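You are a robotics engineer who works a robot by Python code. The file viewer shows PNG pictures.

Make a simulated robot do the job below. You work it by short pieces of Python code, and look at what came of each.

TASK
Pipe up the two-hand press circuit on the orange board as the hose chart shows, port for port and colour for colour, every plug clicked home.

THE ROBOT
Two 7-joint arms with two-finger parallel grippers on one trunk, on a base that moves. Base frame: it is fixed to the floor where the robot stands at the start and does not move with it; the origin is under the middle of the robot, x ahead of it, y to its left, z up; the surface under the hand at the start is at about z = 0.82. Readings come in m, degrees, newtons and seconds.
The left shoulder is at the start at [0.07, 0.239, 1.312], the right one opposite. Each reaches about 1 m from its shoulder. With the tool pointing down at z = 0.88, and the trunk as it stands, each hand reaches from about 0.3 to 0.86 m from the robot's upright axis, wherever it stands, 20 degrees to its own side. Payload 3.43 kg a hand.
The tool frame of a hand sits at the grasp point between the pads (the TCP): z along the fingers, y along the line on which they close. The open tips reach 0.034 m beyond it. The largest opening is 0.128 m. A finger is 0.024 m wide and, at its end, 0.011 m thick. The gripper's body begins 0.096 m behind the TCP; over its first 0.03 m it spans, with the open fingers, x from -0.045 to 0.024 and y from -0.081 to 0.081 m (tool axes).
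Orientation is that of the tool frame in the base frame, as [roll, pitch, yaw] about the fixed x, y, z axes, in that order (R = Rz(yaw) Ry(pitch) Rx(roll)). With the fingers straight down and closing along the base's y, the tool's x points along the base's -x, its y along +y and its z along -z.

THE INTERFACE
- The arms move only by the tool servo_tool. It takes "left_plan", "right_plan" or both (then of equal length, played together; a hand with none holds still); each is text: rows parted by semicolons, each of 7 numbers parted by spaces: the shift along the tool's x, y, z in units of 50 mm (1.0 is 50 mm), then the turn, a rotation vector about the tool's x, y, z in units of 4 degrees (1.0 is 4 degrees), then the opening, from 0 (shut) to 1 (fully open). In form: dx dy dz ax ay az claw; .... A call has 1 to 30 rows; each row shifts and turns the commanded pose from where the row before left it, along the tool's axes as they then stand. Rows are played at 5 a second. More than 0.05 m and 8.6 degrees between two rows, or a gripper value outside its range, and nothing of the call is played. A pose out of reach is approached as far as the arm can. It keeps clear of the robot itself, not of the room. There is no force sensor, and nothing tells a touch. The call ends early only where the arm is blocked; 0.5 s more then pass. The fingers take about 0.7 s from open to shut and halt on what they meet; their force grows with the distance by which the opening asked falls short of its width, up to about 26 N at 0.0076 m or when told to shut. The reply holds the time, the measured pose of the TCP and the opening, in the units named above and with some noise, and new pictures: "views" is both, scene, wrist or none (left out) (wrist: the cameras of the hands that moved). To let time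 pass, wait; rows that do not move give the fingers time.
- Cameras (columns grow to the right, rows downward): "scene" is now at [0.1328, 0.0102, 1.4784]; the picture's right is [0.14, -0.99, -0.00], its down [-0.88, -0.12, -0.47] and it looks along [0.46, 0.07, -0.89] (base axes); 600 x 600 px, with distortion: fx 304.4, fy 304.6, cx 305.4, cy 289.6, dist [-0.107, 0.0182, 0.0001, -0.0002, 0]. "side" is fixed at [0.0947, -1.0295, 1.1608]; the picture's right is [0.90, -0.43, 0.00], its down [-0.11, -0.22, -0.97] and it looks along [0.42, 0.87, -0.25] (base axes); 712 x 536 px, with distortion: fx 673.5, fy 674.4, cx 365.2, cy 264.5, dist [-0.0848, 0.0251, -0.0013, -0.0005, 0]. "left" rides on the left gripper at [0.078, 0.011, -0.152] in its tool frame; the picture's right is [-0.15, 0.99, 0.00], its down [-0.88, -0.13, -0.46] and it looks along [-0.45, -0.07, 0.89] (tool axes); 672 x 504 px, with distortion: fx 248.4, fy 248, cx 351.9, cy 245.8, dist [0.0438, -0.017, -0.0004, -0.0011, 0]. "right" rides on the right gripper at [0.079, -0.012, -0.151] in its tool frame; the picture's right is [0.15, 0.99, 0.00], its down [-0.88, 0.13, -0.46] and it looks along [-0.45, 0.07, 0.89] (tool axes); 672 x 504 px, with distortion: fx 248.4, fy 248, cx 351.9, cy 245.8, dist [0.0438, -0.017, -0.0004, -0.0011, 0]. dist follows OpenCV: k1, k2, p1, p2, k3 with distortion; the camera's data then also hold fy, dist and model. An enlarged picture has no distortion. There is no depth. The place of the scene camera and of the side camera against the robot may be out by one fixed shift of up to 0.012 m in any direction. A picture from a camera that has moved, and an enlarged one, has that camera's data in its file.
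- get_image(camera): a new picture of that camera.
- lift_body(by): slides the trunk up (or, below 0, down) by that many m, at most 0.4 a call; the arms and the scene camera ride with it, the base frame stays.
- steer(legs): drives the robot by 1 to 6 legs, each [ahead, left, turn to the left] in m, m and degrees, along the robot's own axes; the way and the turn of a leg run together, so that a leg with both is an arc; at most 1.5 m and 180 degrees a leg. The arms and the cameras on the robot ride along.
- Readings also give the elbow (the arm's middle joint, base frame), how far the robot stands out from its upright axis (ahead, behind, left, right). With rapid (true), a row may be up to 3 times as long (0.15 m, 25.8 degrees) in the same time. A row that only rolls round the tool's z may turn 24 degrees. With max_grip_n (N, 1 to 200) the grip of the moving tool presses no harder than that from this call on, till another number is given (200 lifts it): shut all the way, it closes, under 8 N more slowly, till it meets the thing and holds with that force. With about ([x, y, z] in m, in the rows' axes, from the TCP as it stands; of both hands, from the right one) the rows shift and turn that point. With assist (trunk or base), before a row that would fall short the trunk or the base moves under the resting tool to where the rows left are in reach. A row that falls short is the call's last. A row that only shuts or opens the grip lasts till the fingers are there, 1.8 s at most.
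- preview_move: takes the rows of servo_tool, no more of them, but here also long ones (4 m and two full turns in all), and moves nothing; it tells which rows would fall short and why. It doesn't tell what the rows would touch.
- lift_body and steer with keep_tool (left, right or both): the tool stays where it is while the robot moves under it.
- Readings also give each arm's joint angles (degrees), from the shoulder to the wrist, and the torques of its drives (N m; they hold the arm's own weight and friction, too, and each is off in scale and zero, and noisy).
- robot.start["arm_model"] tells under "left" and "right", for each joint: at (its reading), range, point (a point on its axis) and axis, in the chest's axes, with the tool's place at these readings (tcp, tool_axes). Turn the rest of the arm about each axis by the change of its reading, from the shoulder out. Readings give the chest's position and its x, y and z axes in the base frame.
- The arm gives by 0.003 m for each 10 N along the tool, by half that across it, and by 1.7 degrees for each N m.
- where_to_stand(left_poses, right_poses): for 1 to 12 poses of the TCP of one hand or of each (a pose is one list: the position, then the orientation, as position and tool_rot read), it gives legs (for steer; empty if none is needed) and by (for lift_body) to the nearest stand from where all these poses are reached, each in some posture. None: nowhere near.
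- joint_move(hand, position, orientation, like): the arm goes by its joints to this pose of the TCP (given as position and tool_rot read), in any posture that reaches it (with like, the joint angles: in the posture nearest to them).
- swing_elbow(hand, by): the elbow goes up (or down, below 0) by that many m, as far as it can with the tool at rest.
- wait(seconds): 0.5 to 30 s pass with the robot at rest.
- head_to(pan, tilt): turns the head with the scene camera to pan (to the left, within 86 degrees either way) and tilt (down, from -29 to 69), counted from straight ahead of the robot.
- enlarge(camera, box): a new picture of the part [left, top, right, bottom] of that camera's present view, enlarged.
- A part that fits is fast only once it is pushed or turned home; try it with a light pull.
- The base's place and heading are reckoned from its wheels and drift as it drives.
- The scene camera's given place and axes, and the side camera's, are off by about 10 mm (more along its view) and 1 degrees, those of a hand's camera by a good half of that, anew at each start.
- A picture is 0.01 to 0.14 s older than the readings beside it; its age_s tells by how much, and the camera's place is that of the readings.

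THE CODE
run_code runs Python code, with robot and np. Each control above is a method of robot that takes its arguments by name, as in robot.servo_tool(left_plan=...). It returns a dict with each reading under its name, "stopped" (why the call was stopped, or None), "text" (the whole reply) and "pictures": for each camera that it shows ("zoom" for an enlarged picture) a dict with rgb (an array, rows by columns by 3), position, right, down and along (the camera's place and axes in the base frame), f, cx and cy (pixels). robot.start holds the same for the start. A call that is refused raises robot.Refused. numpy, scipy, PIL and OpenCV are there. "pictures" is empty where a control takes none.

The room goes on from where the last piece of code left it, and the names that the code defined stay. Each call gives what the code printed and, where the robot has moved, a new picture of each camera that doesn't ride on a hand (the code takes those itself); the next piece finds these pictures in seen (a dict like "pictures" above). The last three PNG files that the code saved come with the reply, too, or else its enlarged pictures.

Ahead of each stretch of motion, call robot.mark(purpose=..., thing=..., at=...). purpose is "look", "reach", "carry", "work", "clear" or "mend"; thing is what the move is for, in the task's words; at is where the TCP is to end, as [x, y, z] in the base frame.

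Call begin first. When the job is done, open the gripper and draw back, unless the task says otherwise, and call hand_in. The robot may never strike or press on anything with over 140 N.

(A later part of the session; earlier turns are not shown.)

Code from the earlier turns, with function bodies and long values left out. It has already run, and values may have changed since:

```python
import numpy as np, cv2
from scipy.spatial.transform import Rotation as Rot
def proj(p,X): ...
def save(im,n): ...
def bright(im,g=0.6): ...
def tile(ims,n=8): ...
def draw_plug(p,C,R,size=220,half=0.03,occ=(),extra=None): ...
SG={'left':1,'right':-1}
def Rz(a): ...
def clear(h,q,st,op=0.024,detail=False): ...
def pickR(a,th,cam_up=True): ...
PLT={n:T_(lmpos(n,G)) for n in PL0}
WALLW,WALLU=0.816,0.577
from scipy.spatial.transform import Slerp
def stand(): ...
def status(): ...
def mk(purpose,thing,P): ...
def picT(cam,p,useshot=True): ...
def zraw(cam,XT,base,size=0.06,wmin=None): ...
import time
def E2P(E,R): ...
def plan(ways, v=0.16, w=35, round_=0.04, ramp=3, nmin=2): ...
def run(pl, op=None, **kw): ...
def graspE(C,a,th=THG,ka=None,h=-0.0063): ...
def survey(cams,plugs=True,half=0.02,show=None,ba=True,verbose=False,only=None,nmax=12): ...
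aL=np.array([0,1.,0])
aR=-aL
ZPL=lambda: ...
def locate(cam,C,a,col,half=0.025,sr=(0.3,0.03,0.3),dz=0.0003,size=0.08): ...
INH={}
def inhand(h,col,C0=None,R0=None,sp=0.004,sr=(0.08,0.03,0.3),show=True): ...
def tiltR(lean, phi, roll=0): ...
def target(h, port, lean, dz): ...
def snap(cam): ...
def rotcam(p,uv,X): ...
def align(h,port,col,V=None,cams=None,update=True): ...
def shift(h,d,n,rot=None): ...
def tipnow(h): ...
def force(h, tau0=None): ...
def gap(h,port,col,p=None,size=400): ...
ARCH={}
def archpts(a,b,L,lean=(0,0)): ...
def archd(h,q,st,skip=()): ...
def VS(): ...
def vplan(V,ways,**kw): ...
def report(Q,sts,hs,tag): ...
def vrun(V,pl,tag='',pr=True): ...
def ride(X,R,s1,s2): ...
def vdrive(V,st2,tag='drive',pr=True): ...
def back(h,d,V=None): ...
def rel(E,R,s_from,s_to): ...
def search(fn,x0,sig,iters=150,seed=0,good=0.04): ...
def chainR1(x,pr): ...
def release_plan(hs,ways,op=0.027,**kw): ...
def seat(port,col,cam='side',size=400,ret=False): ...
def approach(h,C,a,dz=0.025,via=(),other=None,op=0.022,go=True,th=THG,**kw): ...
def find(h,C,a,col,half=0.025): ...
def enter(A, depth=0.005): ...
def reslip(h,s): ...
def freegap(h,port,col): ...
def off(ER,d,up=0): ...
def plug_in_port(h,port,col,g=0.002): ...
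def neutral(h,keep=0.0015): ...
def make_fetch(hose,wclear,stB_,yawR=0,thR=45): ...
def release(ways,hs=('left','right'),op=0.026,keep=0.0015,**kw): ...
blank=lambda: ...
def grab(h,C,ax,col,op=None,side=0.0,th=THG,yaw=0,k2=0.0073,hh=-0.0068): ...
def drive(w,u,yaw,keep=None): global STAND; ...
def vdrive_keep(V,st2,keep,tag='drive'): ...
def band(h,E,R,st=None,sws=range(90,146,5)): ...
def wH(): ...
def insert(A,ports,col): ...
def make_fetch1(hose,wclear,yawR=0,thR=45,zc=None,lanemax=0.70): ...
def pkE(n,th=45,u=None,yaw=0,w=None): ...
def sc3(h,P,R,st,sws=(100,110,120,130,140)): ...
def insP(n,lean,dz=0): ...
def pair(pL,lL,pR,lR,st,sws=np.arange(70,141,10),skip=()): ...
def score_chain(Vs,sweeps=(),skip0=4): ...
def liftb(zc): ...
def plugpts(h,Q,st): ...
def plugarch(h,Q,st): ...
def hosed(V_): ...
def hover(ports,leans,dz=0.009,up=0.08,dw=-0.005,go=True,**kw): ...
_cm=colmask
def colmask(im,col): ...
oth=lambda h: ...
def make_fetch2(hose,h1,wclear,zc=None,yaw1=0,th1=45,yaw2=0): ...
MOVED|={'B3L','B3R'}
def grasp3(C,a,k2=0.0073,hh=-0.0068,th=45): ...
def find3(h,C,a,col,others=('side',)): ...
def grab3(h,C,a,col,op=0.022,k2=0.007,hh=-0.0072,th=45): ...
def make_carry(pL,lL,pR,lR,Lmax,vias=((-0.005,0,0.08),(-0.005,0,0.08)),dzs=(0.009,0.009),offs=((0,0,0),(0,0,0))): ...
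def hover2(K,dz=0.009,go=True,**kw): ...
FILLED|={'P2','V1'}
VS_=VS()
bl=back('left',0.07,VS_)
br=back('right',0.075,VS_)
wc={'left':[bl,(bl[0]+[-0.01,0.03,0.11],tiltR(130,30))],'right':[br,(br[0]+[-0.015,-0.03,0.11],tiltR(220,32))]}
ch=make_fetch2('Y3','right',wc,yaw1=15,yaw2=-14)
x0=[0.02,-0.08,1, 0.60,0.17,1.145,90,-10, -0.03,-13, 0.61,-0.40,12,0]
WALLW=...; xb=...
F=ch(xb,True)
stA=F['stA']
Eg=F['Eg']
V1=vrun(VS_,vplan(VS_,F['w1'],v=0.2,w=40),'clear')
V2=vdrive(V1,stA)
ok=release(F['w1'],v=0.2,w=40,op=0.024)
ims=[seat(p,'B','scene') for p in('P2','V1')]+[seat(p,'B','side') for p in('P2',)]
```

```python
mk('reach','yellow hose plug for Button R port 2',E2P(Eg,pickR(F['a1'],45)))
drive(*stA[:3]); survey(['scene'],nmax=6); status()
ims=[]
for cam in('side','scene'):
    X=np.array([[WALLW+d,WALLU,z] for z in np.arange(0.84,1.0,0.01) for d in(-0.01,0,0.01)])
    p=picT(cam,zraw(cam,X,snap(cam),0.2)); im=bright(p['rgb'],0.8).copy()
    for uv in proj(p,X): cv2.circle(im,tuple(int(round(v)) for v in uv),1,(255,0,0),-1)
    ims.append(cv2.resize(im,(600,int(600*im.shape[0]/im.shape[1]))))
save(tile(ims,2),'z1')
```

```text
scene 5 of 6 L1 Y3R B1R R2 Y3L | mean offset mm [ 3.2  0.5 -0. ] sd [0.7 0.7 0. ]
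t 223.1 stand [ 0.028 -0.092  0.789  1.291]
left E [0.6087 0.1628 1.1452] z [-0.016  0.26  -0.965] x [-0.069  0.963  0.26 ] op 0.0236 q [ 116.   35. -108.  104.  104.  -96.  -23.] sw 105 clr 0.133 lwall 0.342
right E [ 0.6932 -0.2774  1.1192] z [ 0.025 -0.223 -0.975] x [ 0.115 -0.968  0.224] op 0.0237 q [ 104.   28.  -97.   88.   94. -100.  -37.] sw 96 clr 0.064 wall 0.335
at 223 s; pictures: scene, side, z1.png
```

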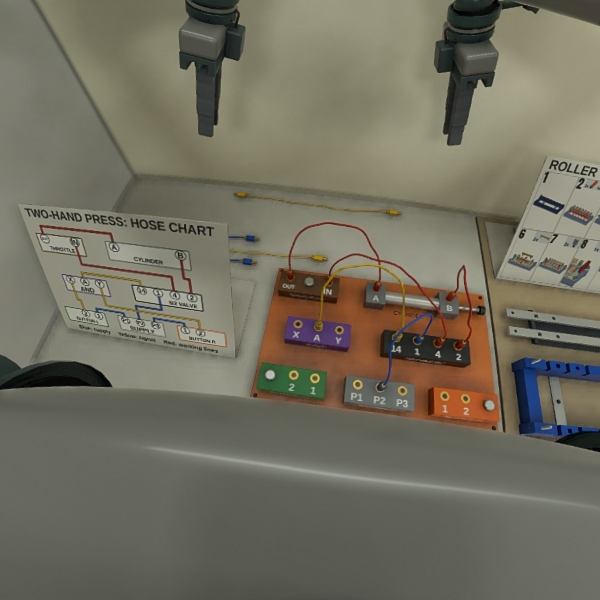

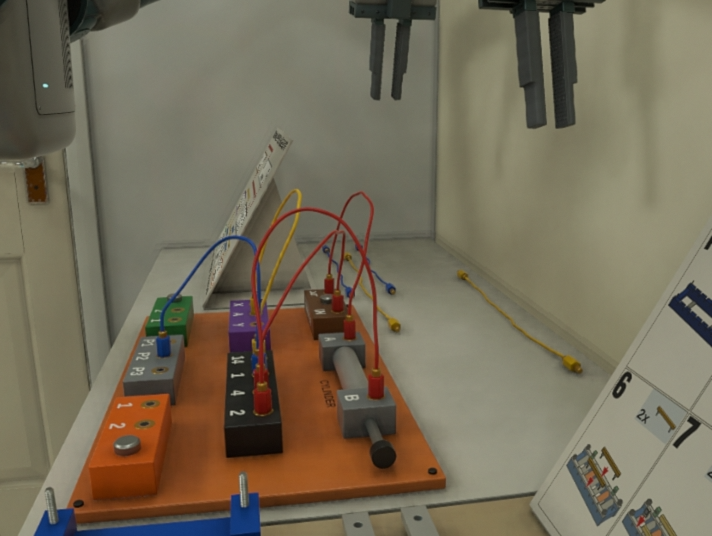

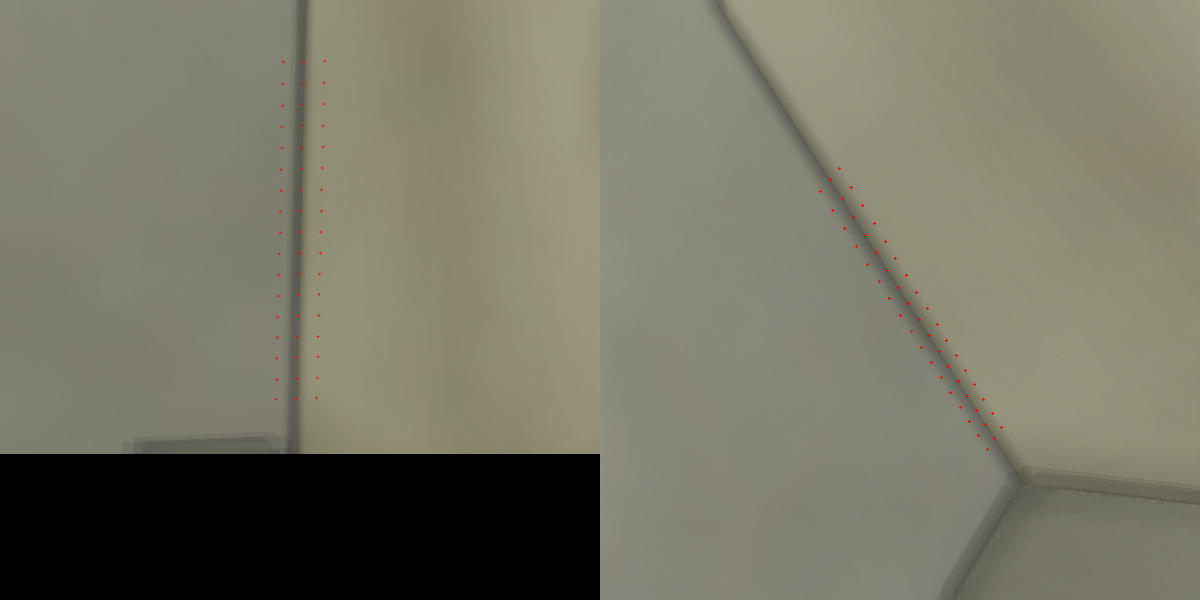

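```python
C=PLT['Y3R'].copy(); V=approach('right',C,F['a1'],via=F['via1'],op=0.026); MOVED|={'Y3L','Y3R'}; status()
C,ax=find('right',C,aR,'Y'); print(C-PLT['Y3R'])
```

```text
rows 11 arm-arm 0.156@5
    right clr 0.016@10 wall s24 arch 0.093@10 CB-V2 s49 jm 15 sw 123 q [81, -3, -121, 53, 69, -93, -41]
t 226.2 stand [ 0.028 -0.092  0.789  1.289]
left E [0.6065 0.1645 1.1449] z [-0.02   0.26  -0.965] x [-0.068  0.963  0.261] op 0.0236 q [ 116.   35. -108.  104.  104.  -97.  -23.] sw 105 clr 0.133 lwall 0.342
right E [ 0.7627 -0.2358  0.8545] z [ 0.18  -0.679 -0.711] x [ 0.184 -0.687  0.703] op 0.0253 q [  81.   -1. -118.   55.   67.  -94.  -41.] sw 121 clr 0.018 wall 0.288
plug [ 0.7613 -0.2357  0.8268] axis [-0.0002 -0.9999 -0.0157] roll -0.7 n 128 rms 0.06
[-0.0002 -0.0007 -0.0001]
at 226 s; pictures: scene, side, z1.png
```

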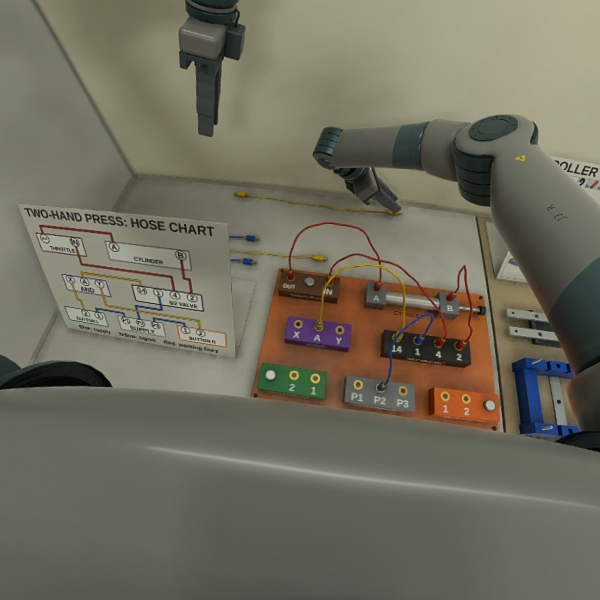

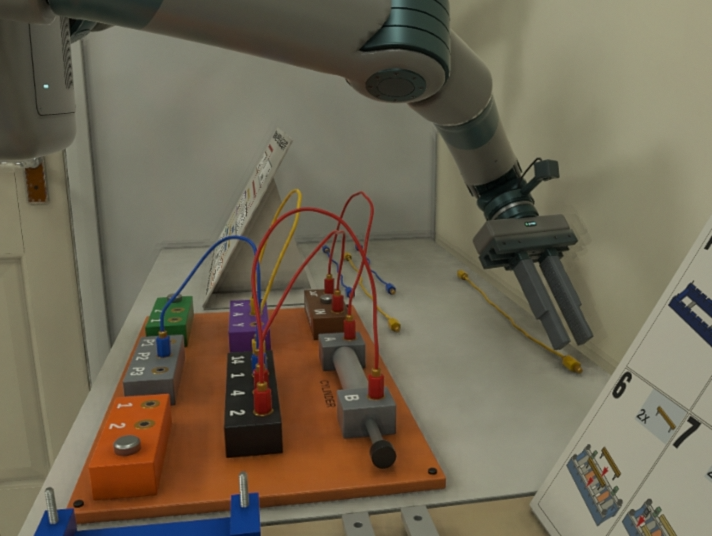

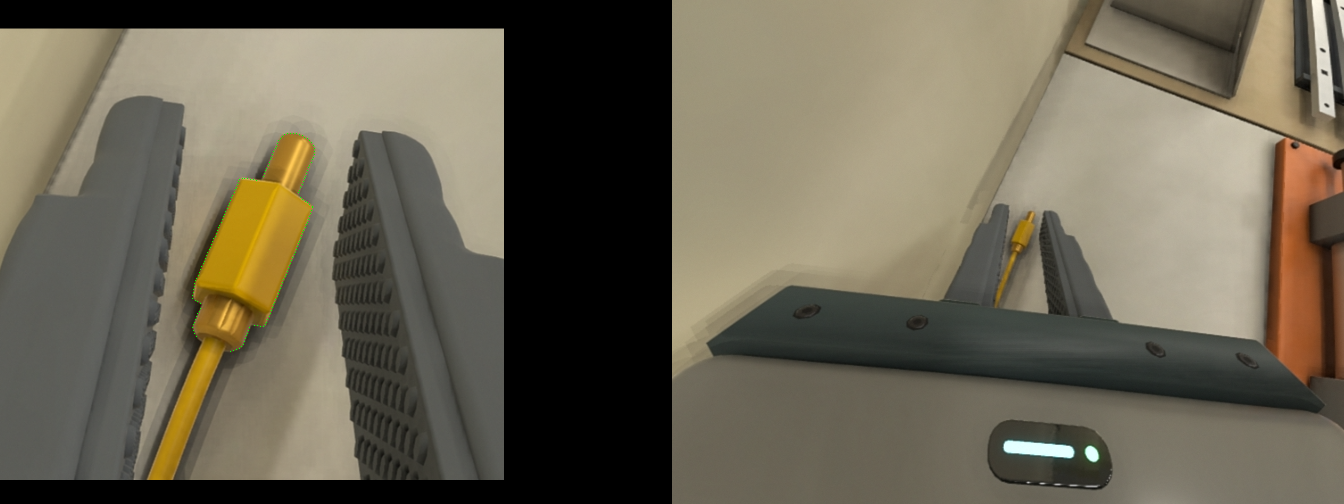

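```python
grab('right',C,ax,'Y',op=0.026,yaw=12,k2=0.0084,hh=-0.0071); status()
INH['right'],im=inhand('right','Y',sp=0.001,sr=(0.15,0.01,0.3)); save(im,'z1')
```

```text
rows 4 arm-arm 0.190@0
    right clr 0.012@3 wall s24 arch 0.075@3 CB-V2 s49 jm 18 sw 121 q [76, -5, -119, 45, 66, -93, -43]
opening 0.0149 E-target [-0.8 -0.8  1.8]
right in hand [-1.17  0.27 36.91] axis [0.699  0.0534 0.7132] pitch 44.4 tip [15.65  1.56 54.08] n 124 rms 0.065
expected [-0.92  0.   35.04] K2 along 7.1 K depth 5.7
t 227.9 stand [ 0.028 -0.092  0.789  1.289]
left E [0.6064 0.1646 1.145 ] z [-0.02   0.26  -0.965] x [-0.068  0.963  0.261] op 0.0236 q [ 116.   35. -108.  103.  104.  -97.  -23.] sw 105 clr 0.133 lwall 0.342
right E [ 0.7604 -0.2364  0.83  ] z [ 0.149 -0.699 -0.7  ] x [ 0.145 -0.684  0.715] op 0.0149 q [  77.   -4. -119.   47.   66.  -94.  -41.] sw 121 clr 0.015 wall 0.276
right in hand [-1.26  0.29 37.19] axis [0.6994 0.0532 0.7128] pitch 44.5 tip [15.57  1.57 54.34] n 124 rms 0.065
at 228 s; pictures: scene, side, z1.png
```

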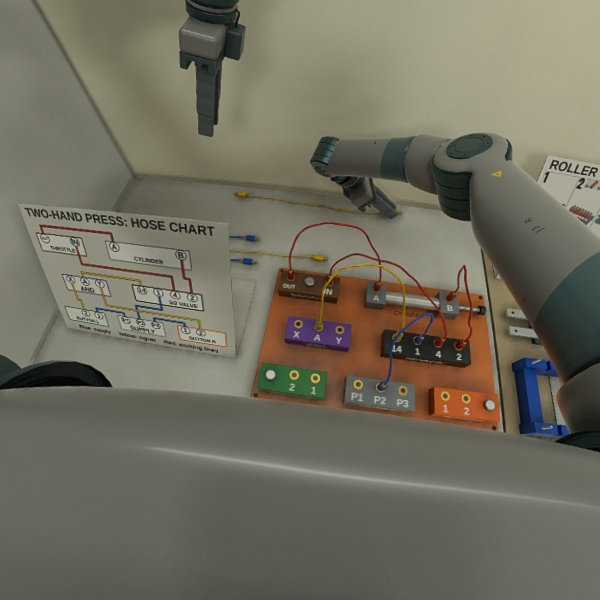

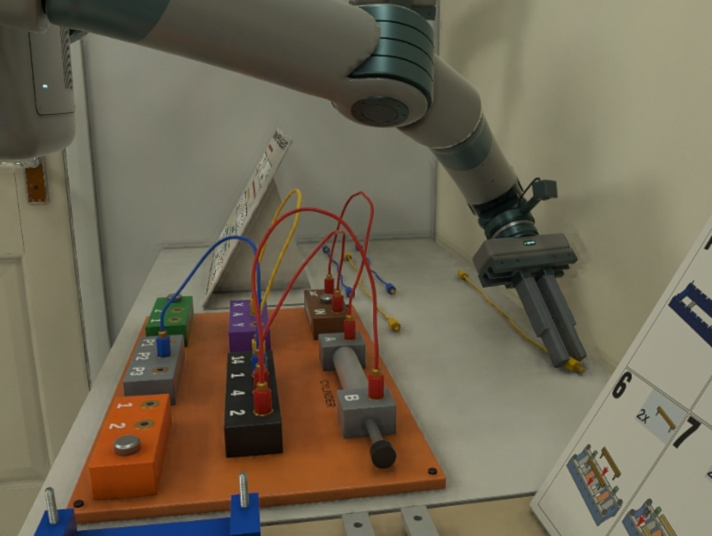

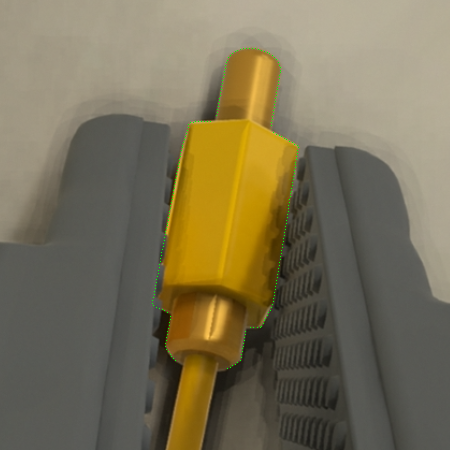

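```python
w4={'right':list(F['w4']['right'])}; w4['right'][0]=(w4['right'][0][0]+[-0.012,0,0],w4['right'][0][1])
pl=plan(w4,v=0.16,w=35); V=vrun(VS(),pl)
mk('carry','yellow hose for Y-Button R port 2',pl['right'][-1][0]); run(pl); status()
INH['right'],im=inhand('right','Y',sp=0.001,sr=(0.05,0.01,0.3))
f,p=locate('scene',F['Cn'],Rz(-14)@aL,'Y',half=0.035,size=0.12)
save(draw_plug(p,f['C'],f['R'],500,0.06),'z1')
```

```text
rows 12 arm-arm 0.194@1
    right clr 0.015@0 wall s24 arch 0.076@0 CB-V2 s49 jm 20 sw 93 q [84, 58, -95, 103, 93, -72, -47]
t 231.6 stand [ 0.028 -0.092  0.789  1.292]
left E [0.6063 0.1626 1.1447] z [-0.018  0.262 -0.965] x [-0.069  0.963  0.262] op 0.0236 q [ 115.   35. -109.  104.  103.  -96.  -23.] sw 105 clr 0.133 lwall 0.343
right E [ 0.61   -0.3977  0.9336] z [-0.006  0.2   -0.98 ] x [ 0.028 -0.979 -0.2  ] op 0.0145 q [ 84.  58. -97. 104.  93. -71. -46.] sw 94 clr 0.081 chart2 0.4
right in hand [-1.46  0.37 37.73] axis [0.7064 0.0419 0.7066] pitch 45.0 tip [15.54  1.38 54.74] n 129 rms 0.083
plug [ 0.7145 -0.0303  0.8268] axis [ 0.3463  0.9375 -0.0325] roll 4.5 n 97 rms 0.063
at 232 s; pictures: scene, side, z1.png
```

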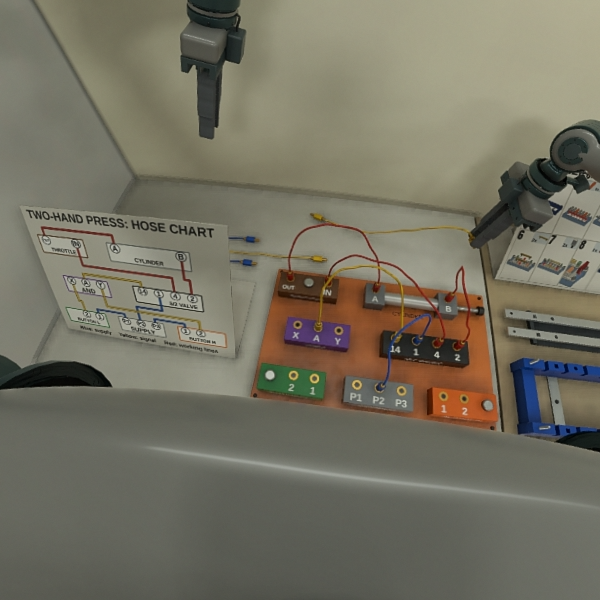

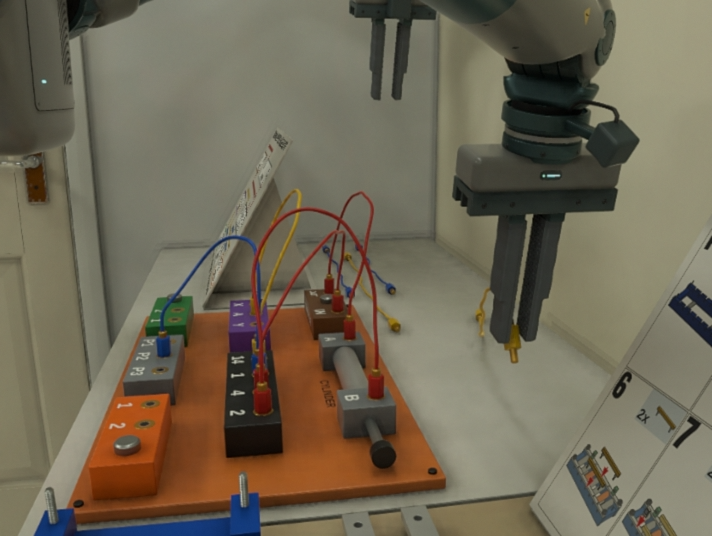

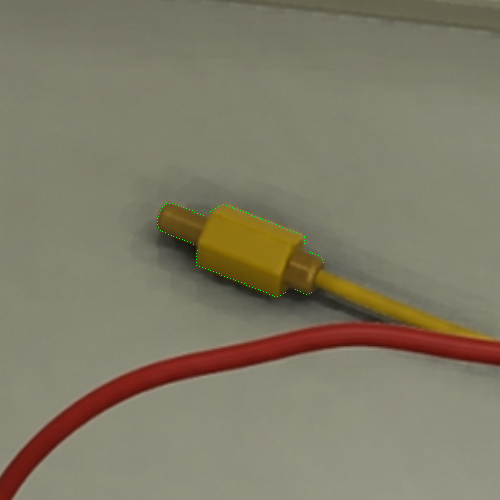

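```python
CL=f['C'].copy(); CL[2]=ZPL(); axL=f['R'][:,2]*[1,1,0]; axL/=np.linalg.norm(axL)
EL=graspE(CL,axL); band('left',EL,pickR(axL,45))
viaL=[(EL+[-0.01,0.02,0.17],tiltR(74,-28))]
V=approach('left',CL,axL,via=viaL,go=False); V_=vrun(V,vplan(V,{'left':[(EL,pickR(axL,45))]}))
okk=min(clear('left',V['Q']['left'],stand(),0.03).min(),archd('left',V_['Q']['left'],stand())[0].min()+0.02)>0.03
if okk:
    mk('reach','yellow hose plug for Y',E2P(EL,pickR(axL,45)))
    V=approach('left',CL,axL,via=viaL); status()
    C,ax=find('left',CL,axL,'Y'); print(C-CL)
```

```text
left [(90, -34, 6), (95, -31, 8), (100, -23, 9), (105, -12, 11), (110, -1, 13), (115, 10, 13), (120, 22, 13), (125, 34, 12), (130, 46, 11), (135, 58, 9), (140, 69, 8), (145, 72, 7)]
 rows 15 arm-arm 0.122@14
    left clr 0.067@9 wall s32 arch 0.066@14 OUT-CA s43 jm 10 sw 138 q [85, -13, -131, 57, 79, -90, -35]
 rows 3 arm-arm 0.123@0
    left clr 0.066@2 chart s48 arch 0.049@2 OUT-CA s43 jm 9 sw 138 q [81, -14, -131, 54, 78, -89, -36]
 rows 15 arm-arm 0.122@14
    left clr 0.067@9 wall s32 arch 0.066@14 OUT-CA s43 jm 10 sw 138 q [85, -13, -131, 57, 79, -90, -35]
t 235.7 stand [ 0.028 -0.092  0.789  1.295]
left E [ 0.7131 -0.0281  0.8534] z [ 0.241  0.665 -0.707] x [0.25  0.662 0.707] op 0.0218 q [  82.  -10. -124.   59.   72.  -94.  -35.] sw 130 clr 0.07 chart 0.278
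right E [ 0.6103 -0.398   0.9333] z [-0.006  0.201 -0.98 ] x [ 0.028 -0.979 -0.201] op 0.0145 q [ 84.  58. -97. 104.  92. -71. -46.] sw 94 clr 0.082 chart2 0.4
plug [ 0.7145 -0.0298  0.8263] axis [ 0.3233  0.9462 -0.0145] roll -0.1 n 135 rms 0.038
[ 0.      0.0005 -0.0007]
at 236 s; pictures: scene, side, z1.png
```

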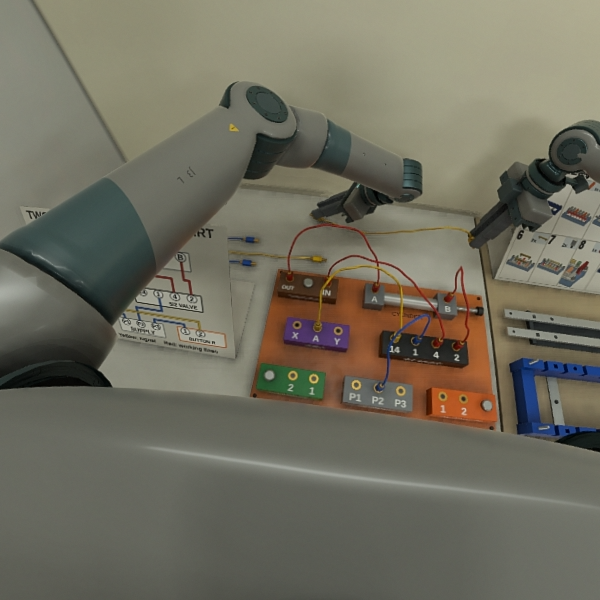

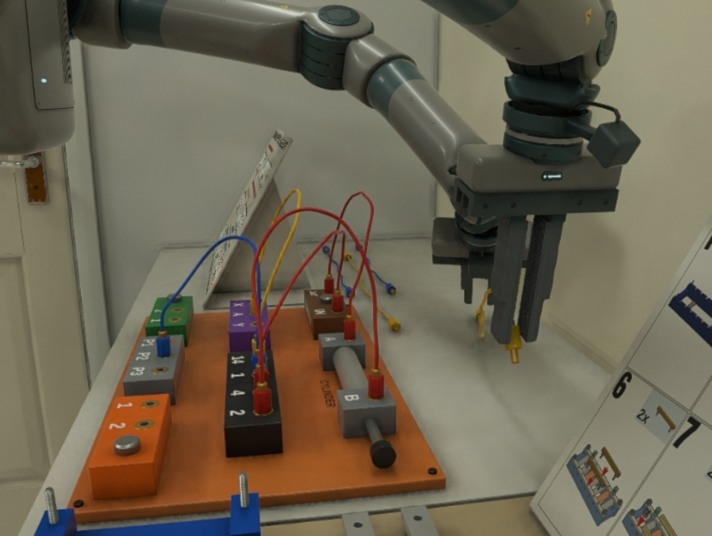

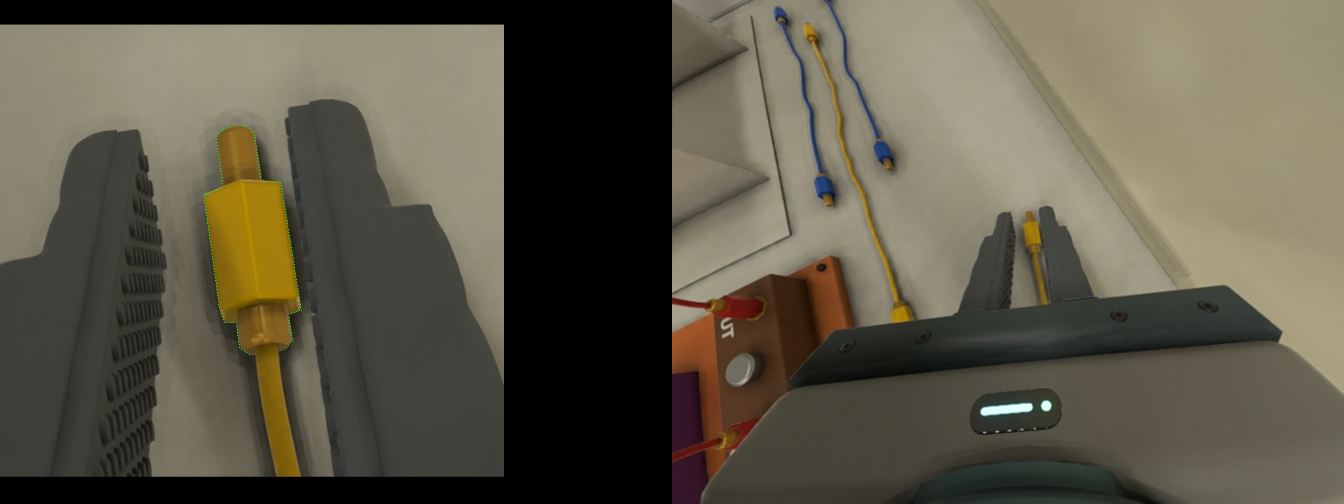

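```python
grab('left',C,ax,'Y',op=0.022,k2=0.0063); status()
VS_=VS()
ch=make_carry('Y',160,'R2',190,0.37,vias=((-0.035,0.01,0.045),(-0.01,0,0.06)))
x0=[-0.29,-0.24,0,0.32,-0.09,1.12,0.26,-0.38,1.12,130,35,230,35]
xb=search(ch,x0,[0.02,0.03,2,0.02,0.02,0.01,0.02,0.02,0.01,10,6,10,6],iters=150,good=0.04); K=ch(xb,True)
```

```text
rows 4 arm-arm 0.122@0
    left clr 0.046@3 chart s48 arch 0.043@3 OUT-CA s44 jm 10 sw 130 q [78, -13, -124, 51, 71, -93, -37]
opening 0.0143 E-target [ 0.5 -2.2  1.4]
left in hand [ 0.61 -0.03 37.84] axis [0.7085 0.0189 0.7054] pitch 45.1 tip [17.66  0.42 54.81] n 131 rms 0.045
expected [ 0.35  0.   36.74] K2 along 5.4 K depth 6.2
t 237.4 stand [ 0.028 -0.092  0.789  1.294]
left E [ 0.7143 -0.0341  0.8294] z [ 0.229  0.669 -0.707] x [0.229 0.669 0.708] op 0.0143 q [  77.  -12. -121.   52.   68.  -95.  -37.] sw 126 clr 0.04 chart 0.266
right E [ 0.6103 -0.3981  0.9333] z [-0.006  0.201 -0.98 ] x [ 0.028 -0.979 -0.201] op 0.0145 q [ 84.  58. -97. 104.  92. -71. -46.] sw 94 clr 0.082 chart2 0.4
best 0.041 [-0.322, -0.231, -0.551, 0.306, -0.083, 1.124, 0.283, -0.383, 1.121, 138.409, 36.308, 233.925, 32.1]
lift rows 17 arm-arm 0.120@1
    left clr 0.041@16 lwall s49 arch 0.048@0 OUT-CA s44 jm 12 sw 85 q [90, 52, -82, 121, 76, -65, 31]
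    right clr 0.082@0 chart2 s24 arch 0.094@0 CB-V2 s22 jm 26 sw 94 q [102, 52, -96, 118, 91, -58, 13]
drive rows 11 arm-arm 0.263@0
    left clr 0.041@0 lwall s49 arch 0.101@8 A-V14 s0 jm 23 sw 85 q [90, 52, -82, 121, 76, -65, 31]
    right clr 0.152@0 wall s14 arch 0.055@6 CB-V2 s0 jm 26 sw 94 q [102, 52, -96, 118, 91, -58, 13]
hover rows 11 arm-arm 0.200@10
    left clr 0.093@10 board s37 arch 0.010@9 A-V14 s7 jm 20 sw 85 q [61, 40, -84, 110, 26, -59, 63]
    right clr 0.098@10 model s24 arch 0.104@10 CB-V2 s0 jm 8 sw 98 q [67, 42, -100, 129, 14, -79, 87]
plug-arch [0.115 0.045 0.033] hose span [0.35 0.35 0.34 0.34 0.34 0.33 0.33 0.32 0.31 0.31 0.3  0.3  0.29 0.29 0.29 0.29 0.29 0.29 0.29 0.28 0.28 0.28 0.28 0.28 0.28]
at 237 s; pictures: scene, side, z1.png
```

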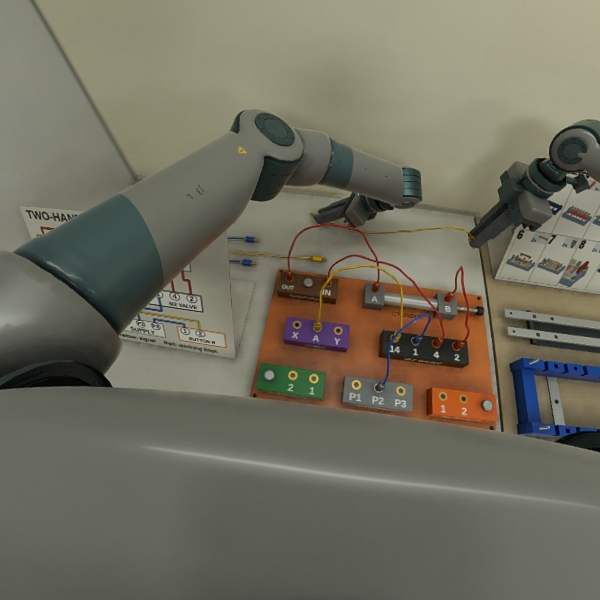

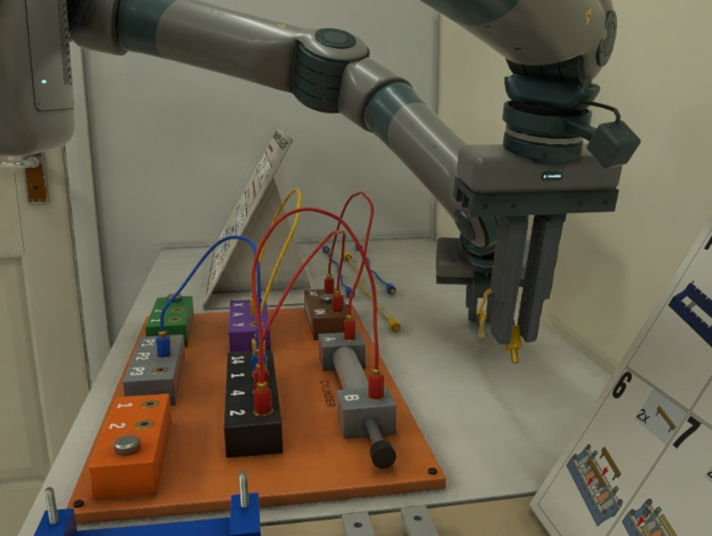

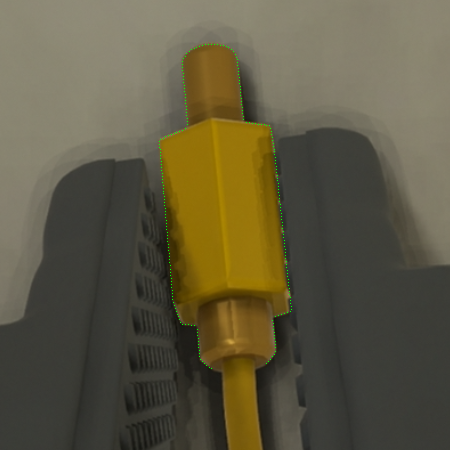

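```python
mk('carry','yellow hose Y-Button R port 2',E2P(*K['HR']))
run(plan(K['w1'],v=0.18,w=38)); status(); VV=vdrive(VS(),K['stI']); blank()
```

```text
t 241.4 stand [ 0.028 -0.092  0.789  1.288]
left E [0.6527 0.0731 1.1229] z [ 0.451 -0.378 -0.809] x [-0.617  0.523 -0.588] op 0.0143 q [ 90.  53. -80. 122.  77. -66.  31.] sw 84 clr 0.039 lwall 0.309
right E [ 0.6375 -0.2302  1.1188] z [ 0.302  0.441 -0.845] x [-0.479 -0.696 -0.534] op 0.0145 q [ 96.  52. -88. 118.  90. -62.  13.] sw 89 clr 0.156 wall 0.327
drive rows 11 arm-arm 0.266@0
    left clr 0.039@0 lwall s49 arch 0.108@7 A-V14 s0 jm 22 sw 84 q [90, 53, -80, 122, 77, -66, 31]
    right clr 0.156@0 wall s14 arch 0.059@6 CB-V2 s0 jm 26 sw 89 q [96, 52, -88, 118, 90, -62, 13]
at 241 s; pictures: scene, side, blank.png
```

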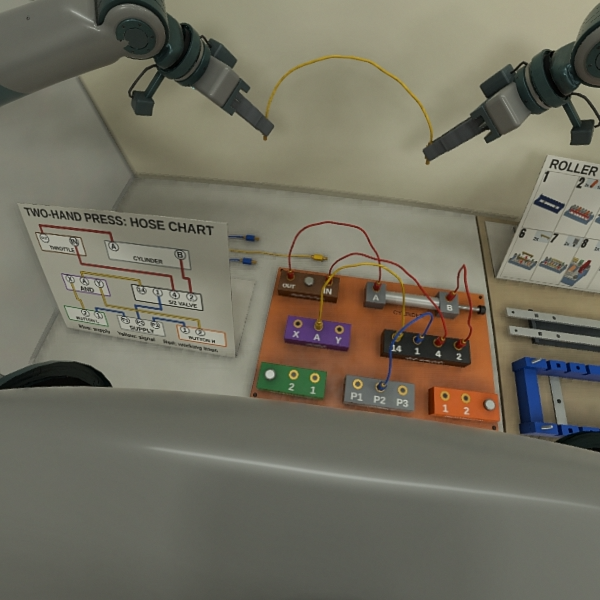

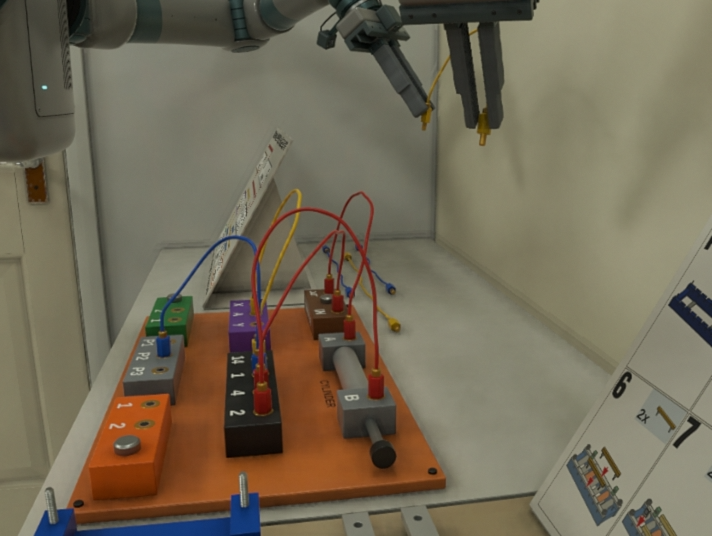

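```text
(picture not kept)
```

```python
drive(*K['stI'][:3]); survey(['scene'],nmax=6)
for h in SG: INH[h],_=inhand(h,'Y',sp=0.001,sr=(0.03,0.01,0.3))
hover2(K); status(); PT=K['PT']
AL={h:align(h,PT[h],'Y') for h in SG}
save(tile(AL['left']['ims']+AL['right']['ims'],3),'z1')
```

```text
scene 5 of 6 P3 Y1R L2 B1R R2 | mean offset mm [ 0.6 -0.8 -0. ] sd [0.1 0.3 0. ]
left in hand [ 0.39 -0.06 38.43] axis [0.7183 0.0238 0.6953] pitch 45.9 tip [17.68  0.51 55.17] n 128 rms 0.056
right in hand [-1.65  0.43 38.2 ] axis [0.7125 0.0363 0.7007] pitch 45.5 tip [15.5   1.31 55.06] n 124 rms 0.104
 rows 11 arm-arm 0.201@10
    left clr 0.091@10 board s37 arch 0.011@9 A-V14 s7 jm 20 sw 84 q [60, 41, -82, 112, 25, -60, 64]
    right clr 0.097@10 model s24 arch 0.105@10 CB-V2 s0 jm 7 sw 93 q [62, 43, -94, 131, 14, -81, 83]
t 247.9 stand [-0.317 -0.228 -0.488  1.288]
left E [ 0.3751 -0.1182  0.9026] z [ 0.673 -0.264 -0.691] x [-0.656  0.221 -0.722] op 0.0143 q [ 63.  41. -86. 113.  24. -60.  67.] sw 87 clr 0.095 board 0.306
right E [ 0.2693 -0.3787  0.8974] z [ 0.709  0.101 -0.698] x [-0.684 -0.142 -0.716] op 0.0144 q [ 64.  43. -98. 131.  13. -80.  86.] sw 96 clr 0.098 model 0.196
left Y tip-port mm [-2.18 -2.27 11.61] axis [ 0.01  -0.008 -1.   ] shift [-1.1  0.4  0.6] {'left': 81, 'right': 73} left(-0.3,0.1) right(1.7,1.5) side no ring
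right R2 tip-port mm [-0.44 -0.69  7.46] axis [ 0.008 -0.004 -1.   ] shift [-2.  -1.4  0.1] {'right': 31, 'left': 61, 'side': 50} right(1.1,0.9) left(-0.7,-0.5) side(-0.0,-0.1)
at 248 s; pictures: scene, side, z1.png
```

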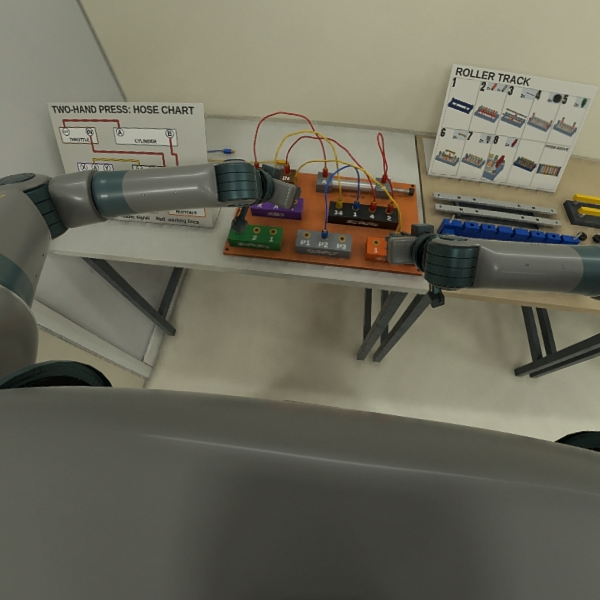

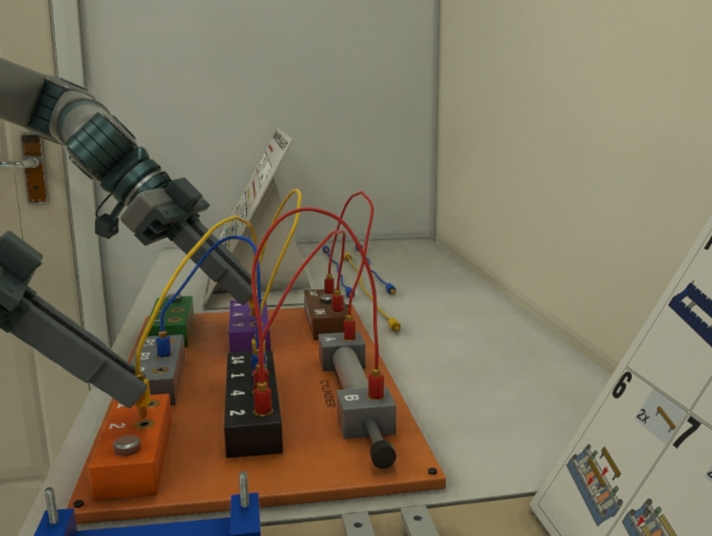

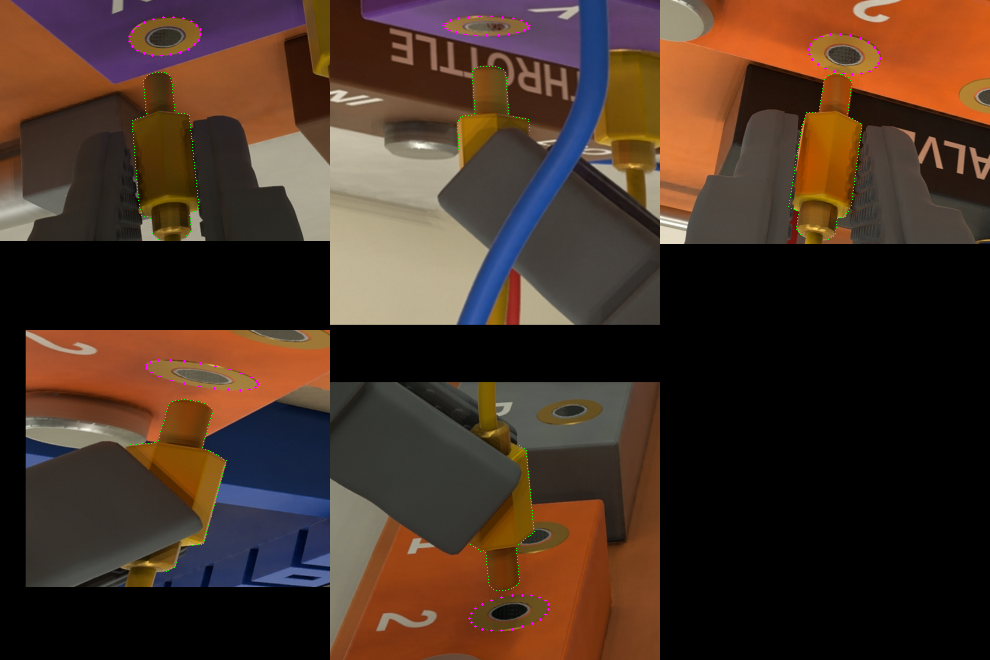

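```python
YH=[36]
def colmask(im,col):
    if col=='Y':
        hsv=cv2.cvtColor(im.astype(np.float32)/255,cv2.COLOR_RGB2HSV); return (hsv[...,0]>YH[0])&(hsv[...,0]<60)&(hsv[...,1]>0.5)&(hsv[...,2]>0.16)
    m=_cm(im,col)
    if col=='brass': m=m&(im.max(-1)>62)
    return m
YH[0]=26
A2=align('right','R2','Y')
if np.linalg.norm(A2['d']-AL['right']['d'])<0.0008:
    AL['right']=A2
    mk('work','yellow hose Y-Button R port 2',E2P(*target('right','R2',190,-0.013)))
    ok=insert(AL,PT,'Y'); print(ok); status()
else: save(tile(A2['ims'],3),'z1')
```

```text
right R2 tip-port mm [-0.46 -0.59  7.48] axis [ 0.006 -0.003 -1.   ] shift [-2.  -1.3  0.1] {'right': 84, 'left': 89, 'side': 55} right(1.1,0.9) left(-0.7,-0.5) side(-0.0,-0.1)
left Y gap mm 9.65 (score 0.88) slip -0.02 tilt [-0.008 -0.004] plug n 92 F [-3.5  1.6  6.2] err z 4.13
right R2 gap mm 10.35 (score 0.92) slip 0.1 tilt [-0.006 -0.008] plug n 71 F [ 1.6 -0.3  0.1] err z 2.9
left Y gap mm 1.00 (score 0.87) slip -0.03 tilt [ 0.    -0.013] plug n 78 F [-7.7  2.3 18. ] err z 9.73
right R2 gap mm 0.40 (score 0.77) slip -0.06 tilt [ 0.017 -0.011] plug n 53 F [ 3.3  0.5 12. ] err z 7.49
True
t 250.8 stand [-0.317 -0.228 -0.488  1.288]
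left E [ 0.379  -0.1153  0.8772] z [ 0.675 -0.265 -0.689] x [-0.652  0.224 -0.725] op 0.0143 q [ 60.  40. -86. 110.  22. -57.  66.] sw 87 clr 0.068 board 0.312
right E [ 0.2697 -0.3782  0.8766] z [ 0.715  0.107 -0.691] x [-0.677 -0.14  -0.723] op 0.0144 q [ 62.  43. -98. 128.  10. -78.  87.] sw 96 clr 0.087 model 0.204
at 251 s; pictures: scene, side, z1.png
```

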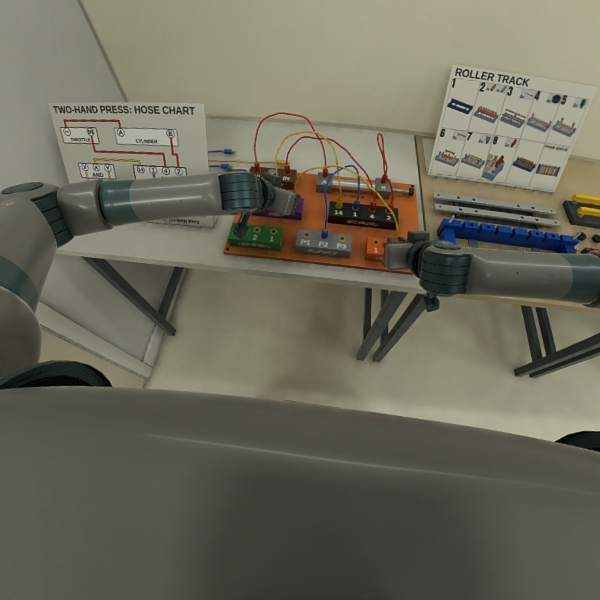

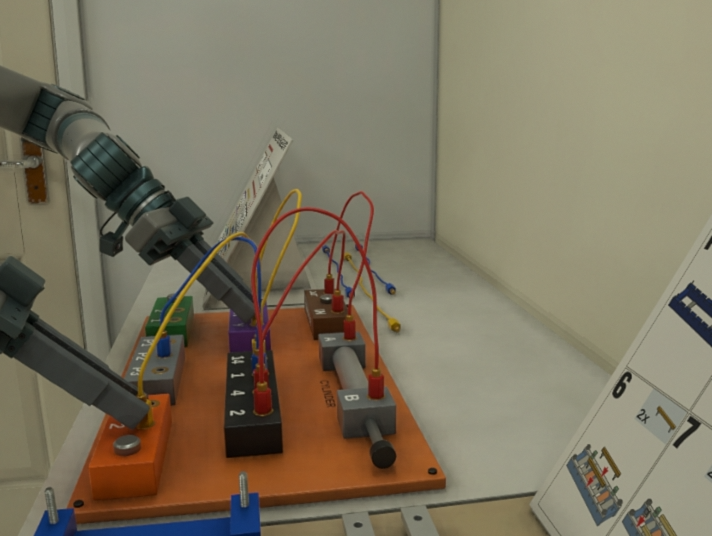

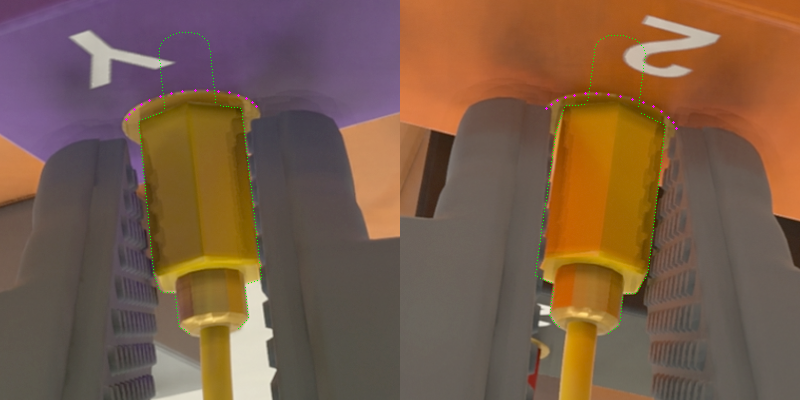

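```python
YH[0]=36
FILLED|={'Y','R2'}; ARCH['Y-R2']=archpts('Y','R2',0.40); print(ARCH['Y-R2'].max(0))
def make_fetch3(hose,wclear,yaw1=0,span=0.251,tilt=14,th1=45):
    h1,h2='right','left'; C1=PLT[hose+'R']; a1=Rz(yaw1)@aR; Eg=graspE(C1,a1,th1)
    def chain(x,pr):
        V=VS_; st=V['st']; stA=(x[0],x[1],x[2],st[3]); stB=(x[14],x[15],x[16],st[3])
        pre1=(np.array([Eg[0]+x[17],Eg[1]+x[8],1.135]),tiltR(270,x[9])); pre2=(np.array(x[3:6]),tiltR(x[6],x[7]))
        w1={h1:wclear[h1]+[rel(*pre1,stA,st)],h2:wclear[h2]+[rel(*pre2,stA,st)]}
        V1=vrun(V,vplan(V,w1,v=0.2,w=40),'clear',pr); V2=vdrive(V1,stA,pr=pr)
        via1=[(Eg+[x[18],x[8]*0.5,0.14],tiltR(270+yaw1,-th1+10))]
        V3=vrun(V2,vplan(V2,{h1:via1+[(Eg+[0,0,0.03],pickR(a1,th1)),(Eg,pickR(a1,th1))]}),'pick1',pr)
        hold=(np.array([x[10],x[11],0.935]),tiltR(270+x[13],x[12])); hA=rel(*hold,stB,stA)
        mid=lambda a,b,s:Slerp([0,1],Rot.from_matrix([a,b]))([s]).as_matrix()[0]; Rg=pickR(a1,th1)
        w4={h1:[(Eg+[0.004,-0.004,0.035],mid(Rg,hA[1],0.05)),((Eg*0.35+hA[0]*0.65)*[1,1,0]+[0,0,0.915],mid(Rg,hA[1],0.5)),hA]}
        V4=vrun(V3,vplan(V3,w4),'lift1',pr); V5=vdrive(V4,stB,pr=pr)
        Cn=np.array([x[10]-0.012,x[11]+span,0.827+0.0024*tilt/14]); t=np.radians(tilt); E2,R2=grasp3(Cn,np.array([0,np.cos(t),-np.sin(t)]))
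        via2=[(E2+[-0.005,0.02,0.17],tiltR(90,-20))]
        V6=vrun(V5,vplan(V5,{h2:via2+[(E2+[0,0,0.04],R2),(E2,R2)]}),'pick2',pr)
        if pr: print('second plug',Cn,'hold at A',hA[0]); return dict(w1=w1,stA=stA,stB=stB,via1=via1,w4=w4,via2=via2,Cn=Cn,V6=V6,Eg=Eg,a1=a1,hold=hold)
        leg=min(np.hypot(s[0]-0.24,s[1]+0.42) for s in(stA,stB))-0.355
        return min(score_chain([V1,V3,V4,V6],[(V1,stA),(V4,stB)]),leg+0.04,0.065-max(x[0],x[14]),Eg[1]-hA[0][1]+0.04,0.20-max(x[1],x[15]))
    return chain
VS_=VS(); VS_['cmd']={h:neutral(h) for h in SG}
bl=back('left',0.075,VS_); br=back('right',0.07,VS_)
wc={'left':[bl,(bl[0]+[-0.02,0.03,0.12],tiltR(140,28))],'right':[br,(br[0]+[0.0,-0.01,0.12],tiltR(215,30))]}
for st_ in((0.02,0,15),(0.02,0.05,15),(0.02,0.1,10),(0.0,0.05,25),(0.02,0,25),(0.02,-0.05,30)):
    print(st_,[(n,yw,(np.array(sc3('right',*pkE(n,yaw=yw),(*st_,1.29)))*[1000,1,1]).astype(int).tolist()) for n,yw in(('B2R',0),('Y1R',0),('Y1R',-8),('B1R',0),('B1R',-10))])
```

```text
[ 0.3792 -0.1169  1.0082]
(0.02, 0, 15) [('B2R', 0, [0, 125, 26]), ('Y1R', 0, [47, 135, 83]), ('Y1R', -8, [45, 125, 78]), ('B1R', 0, [22, 125, 54]), ('B1R', -10, [23, 125, 47])]
(0.02, 0.05, 15) [('B2R', 0, [33, 135, 48]), ('Y1R', 0, [47, 125, 89]), ('Y1R', -8, [51, 125, 85]), ('B1R', 0, [40, 135, 67]), ('B1R', -10, [43, 135, 61])]
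(0.02, 0.1, 10) [('B2R', 0, [36, 135, 54]), ('Y1R', 0, [46, 125, 91]), ('Y1R', -8, [50, 125, 86]), ('B1R', 0, [40, 135, 72]), ('B1R', -10, [43, 135, 66])]
(0.0, 0.05, 25) [('B2R', 0, [43, 125, 59]), ('Y1R', 0, [48, 125, 95]), ('Y1R', -8, [52, 125, 91]), ('B1R', 0, [40, 135, 75]), ('B1R', -10, [43, 135, 70])]
(0.02, 0, 25) [('B2R', 0, [46, 135, 50]), ('Y1R', 0, [48, 125, 92]), ('Y1R', -8, [57, 125, 88]), ('B1R', 0, [40, 135, 67]), ('B1R', -10, [43, 135, 62])]
(0.02, -0.05, 30) [('B2R', 0, [43, 135, 42]), ('Y1R', 0, [48, 125, 90]), ('Y1R', -8, [57, 125, 86]), ('B1R', 0, [40, 135, 61]), ('B1R', -10, [43, 135, 56])]
at 251 s; pictures: none, as the robot has not moved
```

```python
ch=make_fetch3('B2',wc)
x0=[0.01,0.0,25, 0.56,0.43,1.16,90,-40, -0.05,-20, 0.66,-0.20,33,0, 0.0,-0.10,-2, -0.03,0.0]
print(ch(x0,False))
try: F=ch(x0,True)
except Exception as e: print(e)
sig=[0.01,0.03,3, 0.03,0.03,0.015,12,10, 0.03,8, 0.015,0.03,5,8, 0.015,0.03,3, 0.02,0.01]
t=time.time(); xb=search(ch,x0,sig,iters=350,good=0.04); print(time.time()-t); F=ch(xb,True)
```

```text
-0.05519295504272797
clear rows 20 arm-arm -0.025@19
    right clr 0.089@0 model s24 arch 0.008@0 Y-R2 s0 jm 2 sw 95 q [105, 25, -95, 98, 106, -109, 8]
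    left clr 0.077@0 board s37 arch 0.007@0 Y-R2 s0 jm 4 sw 104 q [107, 14, -103, 89, 79, -111, -46]
drive rows 11 arm-arm -0.025@0
    left clr 0.025@10 lwall s48 arch 0.111@0 A-V14 s7 jm 4 sw 104 q [107, 14, -103, 89, 79, -111, -46]
    right clr 0.101@9 chart s7 arch 0.072@5 A-V14 s7 jm 6 sw 95 q [105, 25, -95, 98, 106, -109, 8]
pick1 rows 13 arm-arm -0.045@2
    right clr 0.053@12 chart s49 arch 0.083@12 OUT-CA s49 jm 5 sw 116 q [75, -4, -114, 48, 86, -108, -10]
lift1 rows 15 arm-arm 0.046@5
    right clr 0.041@14 wall s39 arch 0.085@0 OUT-CA s49 jm 7 sw 83 q [73, 35, -81, 85, 100, -64, -49]
drive rows 11 arm-arm 0.187@0
    left clr 0.025@0 lwall s48 arch 0.210@10 OUT-CA s0 jm 4 sw 104 q [107, 14, -103, 89, 79, -111, -46]
    right clr 0.039@2 wall s39 arch 0.061@5 CB-V2 s49 jm 51 sw 83 q [73, 35, -81, 85, 100, -64, -49]
pick2 rows 14 arm-arm 0.092@12
    left clr 0.035@13 chart s48 arch 0.059@13 OUT-CA s39 jm 4 sw 109 q [79, 12, -108, 74, 73, -96, -22]
second plug [0.648  0.051  0.8294] hold at A [0.6435 0.2105 0.935 ]
best 0.013 [-0.006, -0.024, 26.905, 0.552, 0.48, 1.16, 89.453, -40.563, -0.11, -21.155, 0.647, -0.183, 36.419, 5.793, 0.017, -0.056, 1.649, -0.023, -0.013]
99.9739761352539
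clear rows 21 arm-arm 0.075@20
    right clr 0.089@0 model s24 arch 0.008@0 Y-R2 s0 jm 3 sw 95 q [105, 32, -96, 100, 104, -111, 5]
    left clr 0.077@0 board s37 arch 0.007@0 Y-R2 s0 jm 8 sw 105 q [107, 16, -105, 85, 75, -107, -55]
drive rows 11 arm-arm 0.075@0
    left clr 0.021@10 lwall s48 arch 0.128@0 A-V14 s7 jm 8 sw 105 q [107, 16, -105, 85, 75, -107, -55]
    right clr 0.134@10 chart s7 arch 0.082@6 A-V14 s7 jm 4 sw 95 q [105, 32, -96, 100, 104, -111, 5]
pick1 rows 14 arm-arm 0.035@3
    right clr 0.029@13 chart s49 arch 0.087@13 OUT-CA s49 jm 4 sw 117 q [75, -6, -115, 38, 86, -107, -16]
lift1 rows 16 arm-arm 0.098@4
    right clr 0.043@0 chart s49 arch 0.081@15 CB-V2 s54 jm 8 sw 82 q [69, 45, -79, 91, 105, -64, -57]
drive rows 11 arm-arm 0.283@0
    left clr 0.021@0 lwall s48 arch 0.271@10 OUT-CA s14 jm 8 sw 105 q [107, 16, -105, 85, 75, -107, -55]
    right clr 0.048@2 wall s39 arch 0.061@3 CB-V2 s49 jm 51 sw 82 q [69, 45, -79, 91, 105, -64, -57]
pick2 rows 14 arm-arm 0.097@13
    left clr 0.038@13 chart s48 arch 0.047@13 OUT-CA s39 jm 8 sw 112 q [79, 5, -110, 74, 75, -96, -18]
second plug [0.6355 0.0676 0.8294] hold at A [0.6186 0.13   0.935 ]
at 251 s; pictures: none, as the robot has not moved
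```

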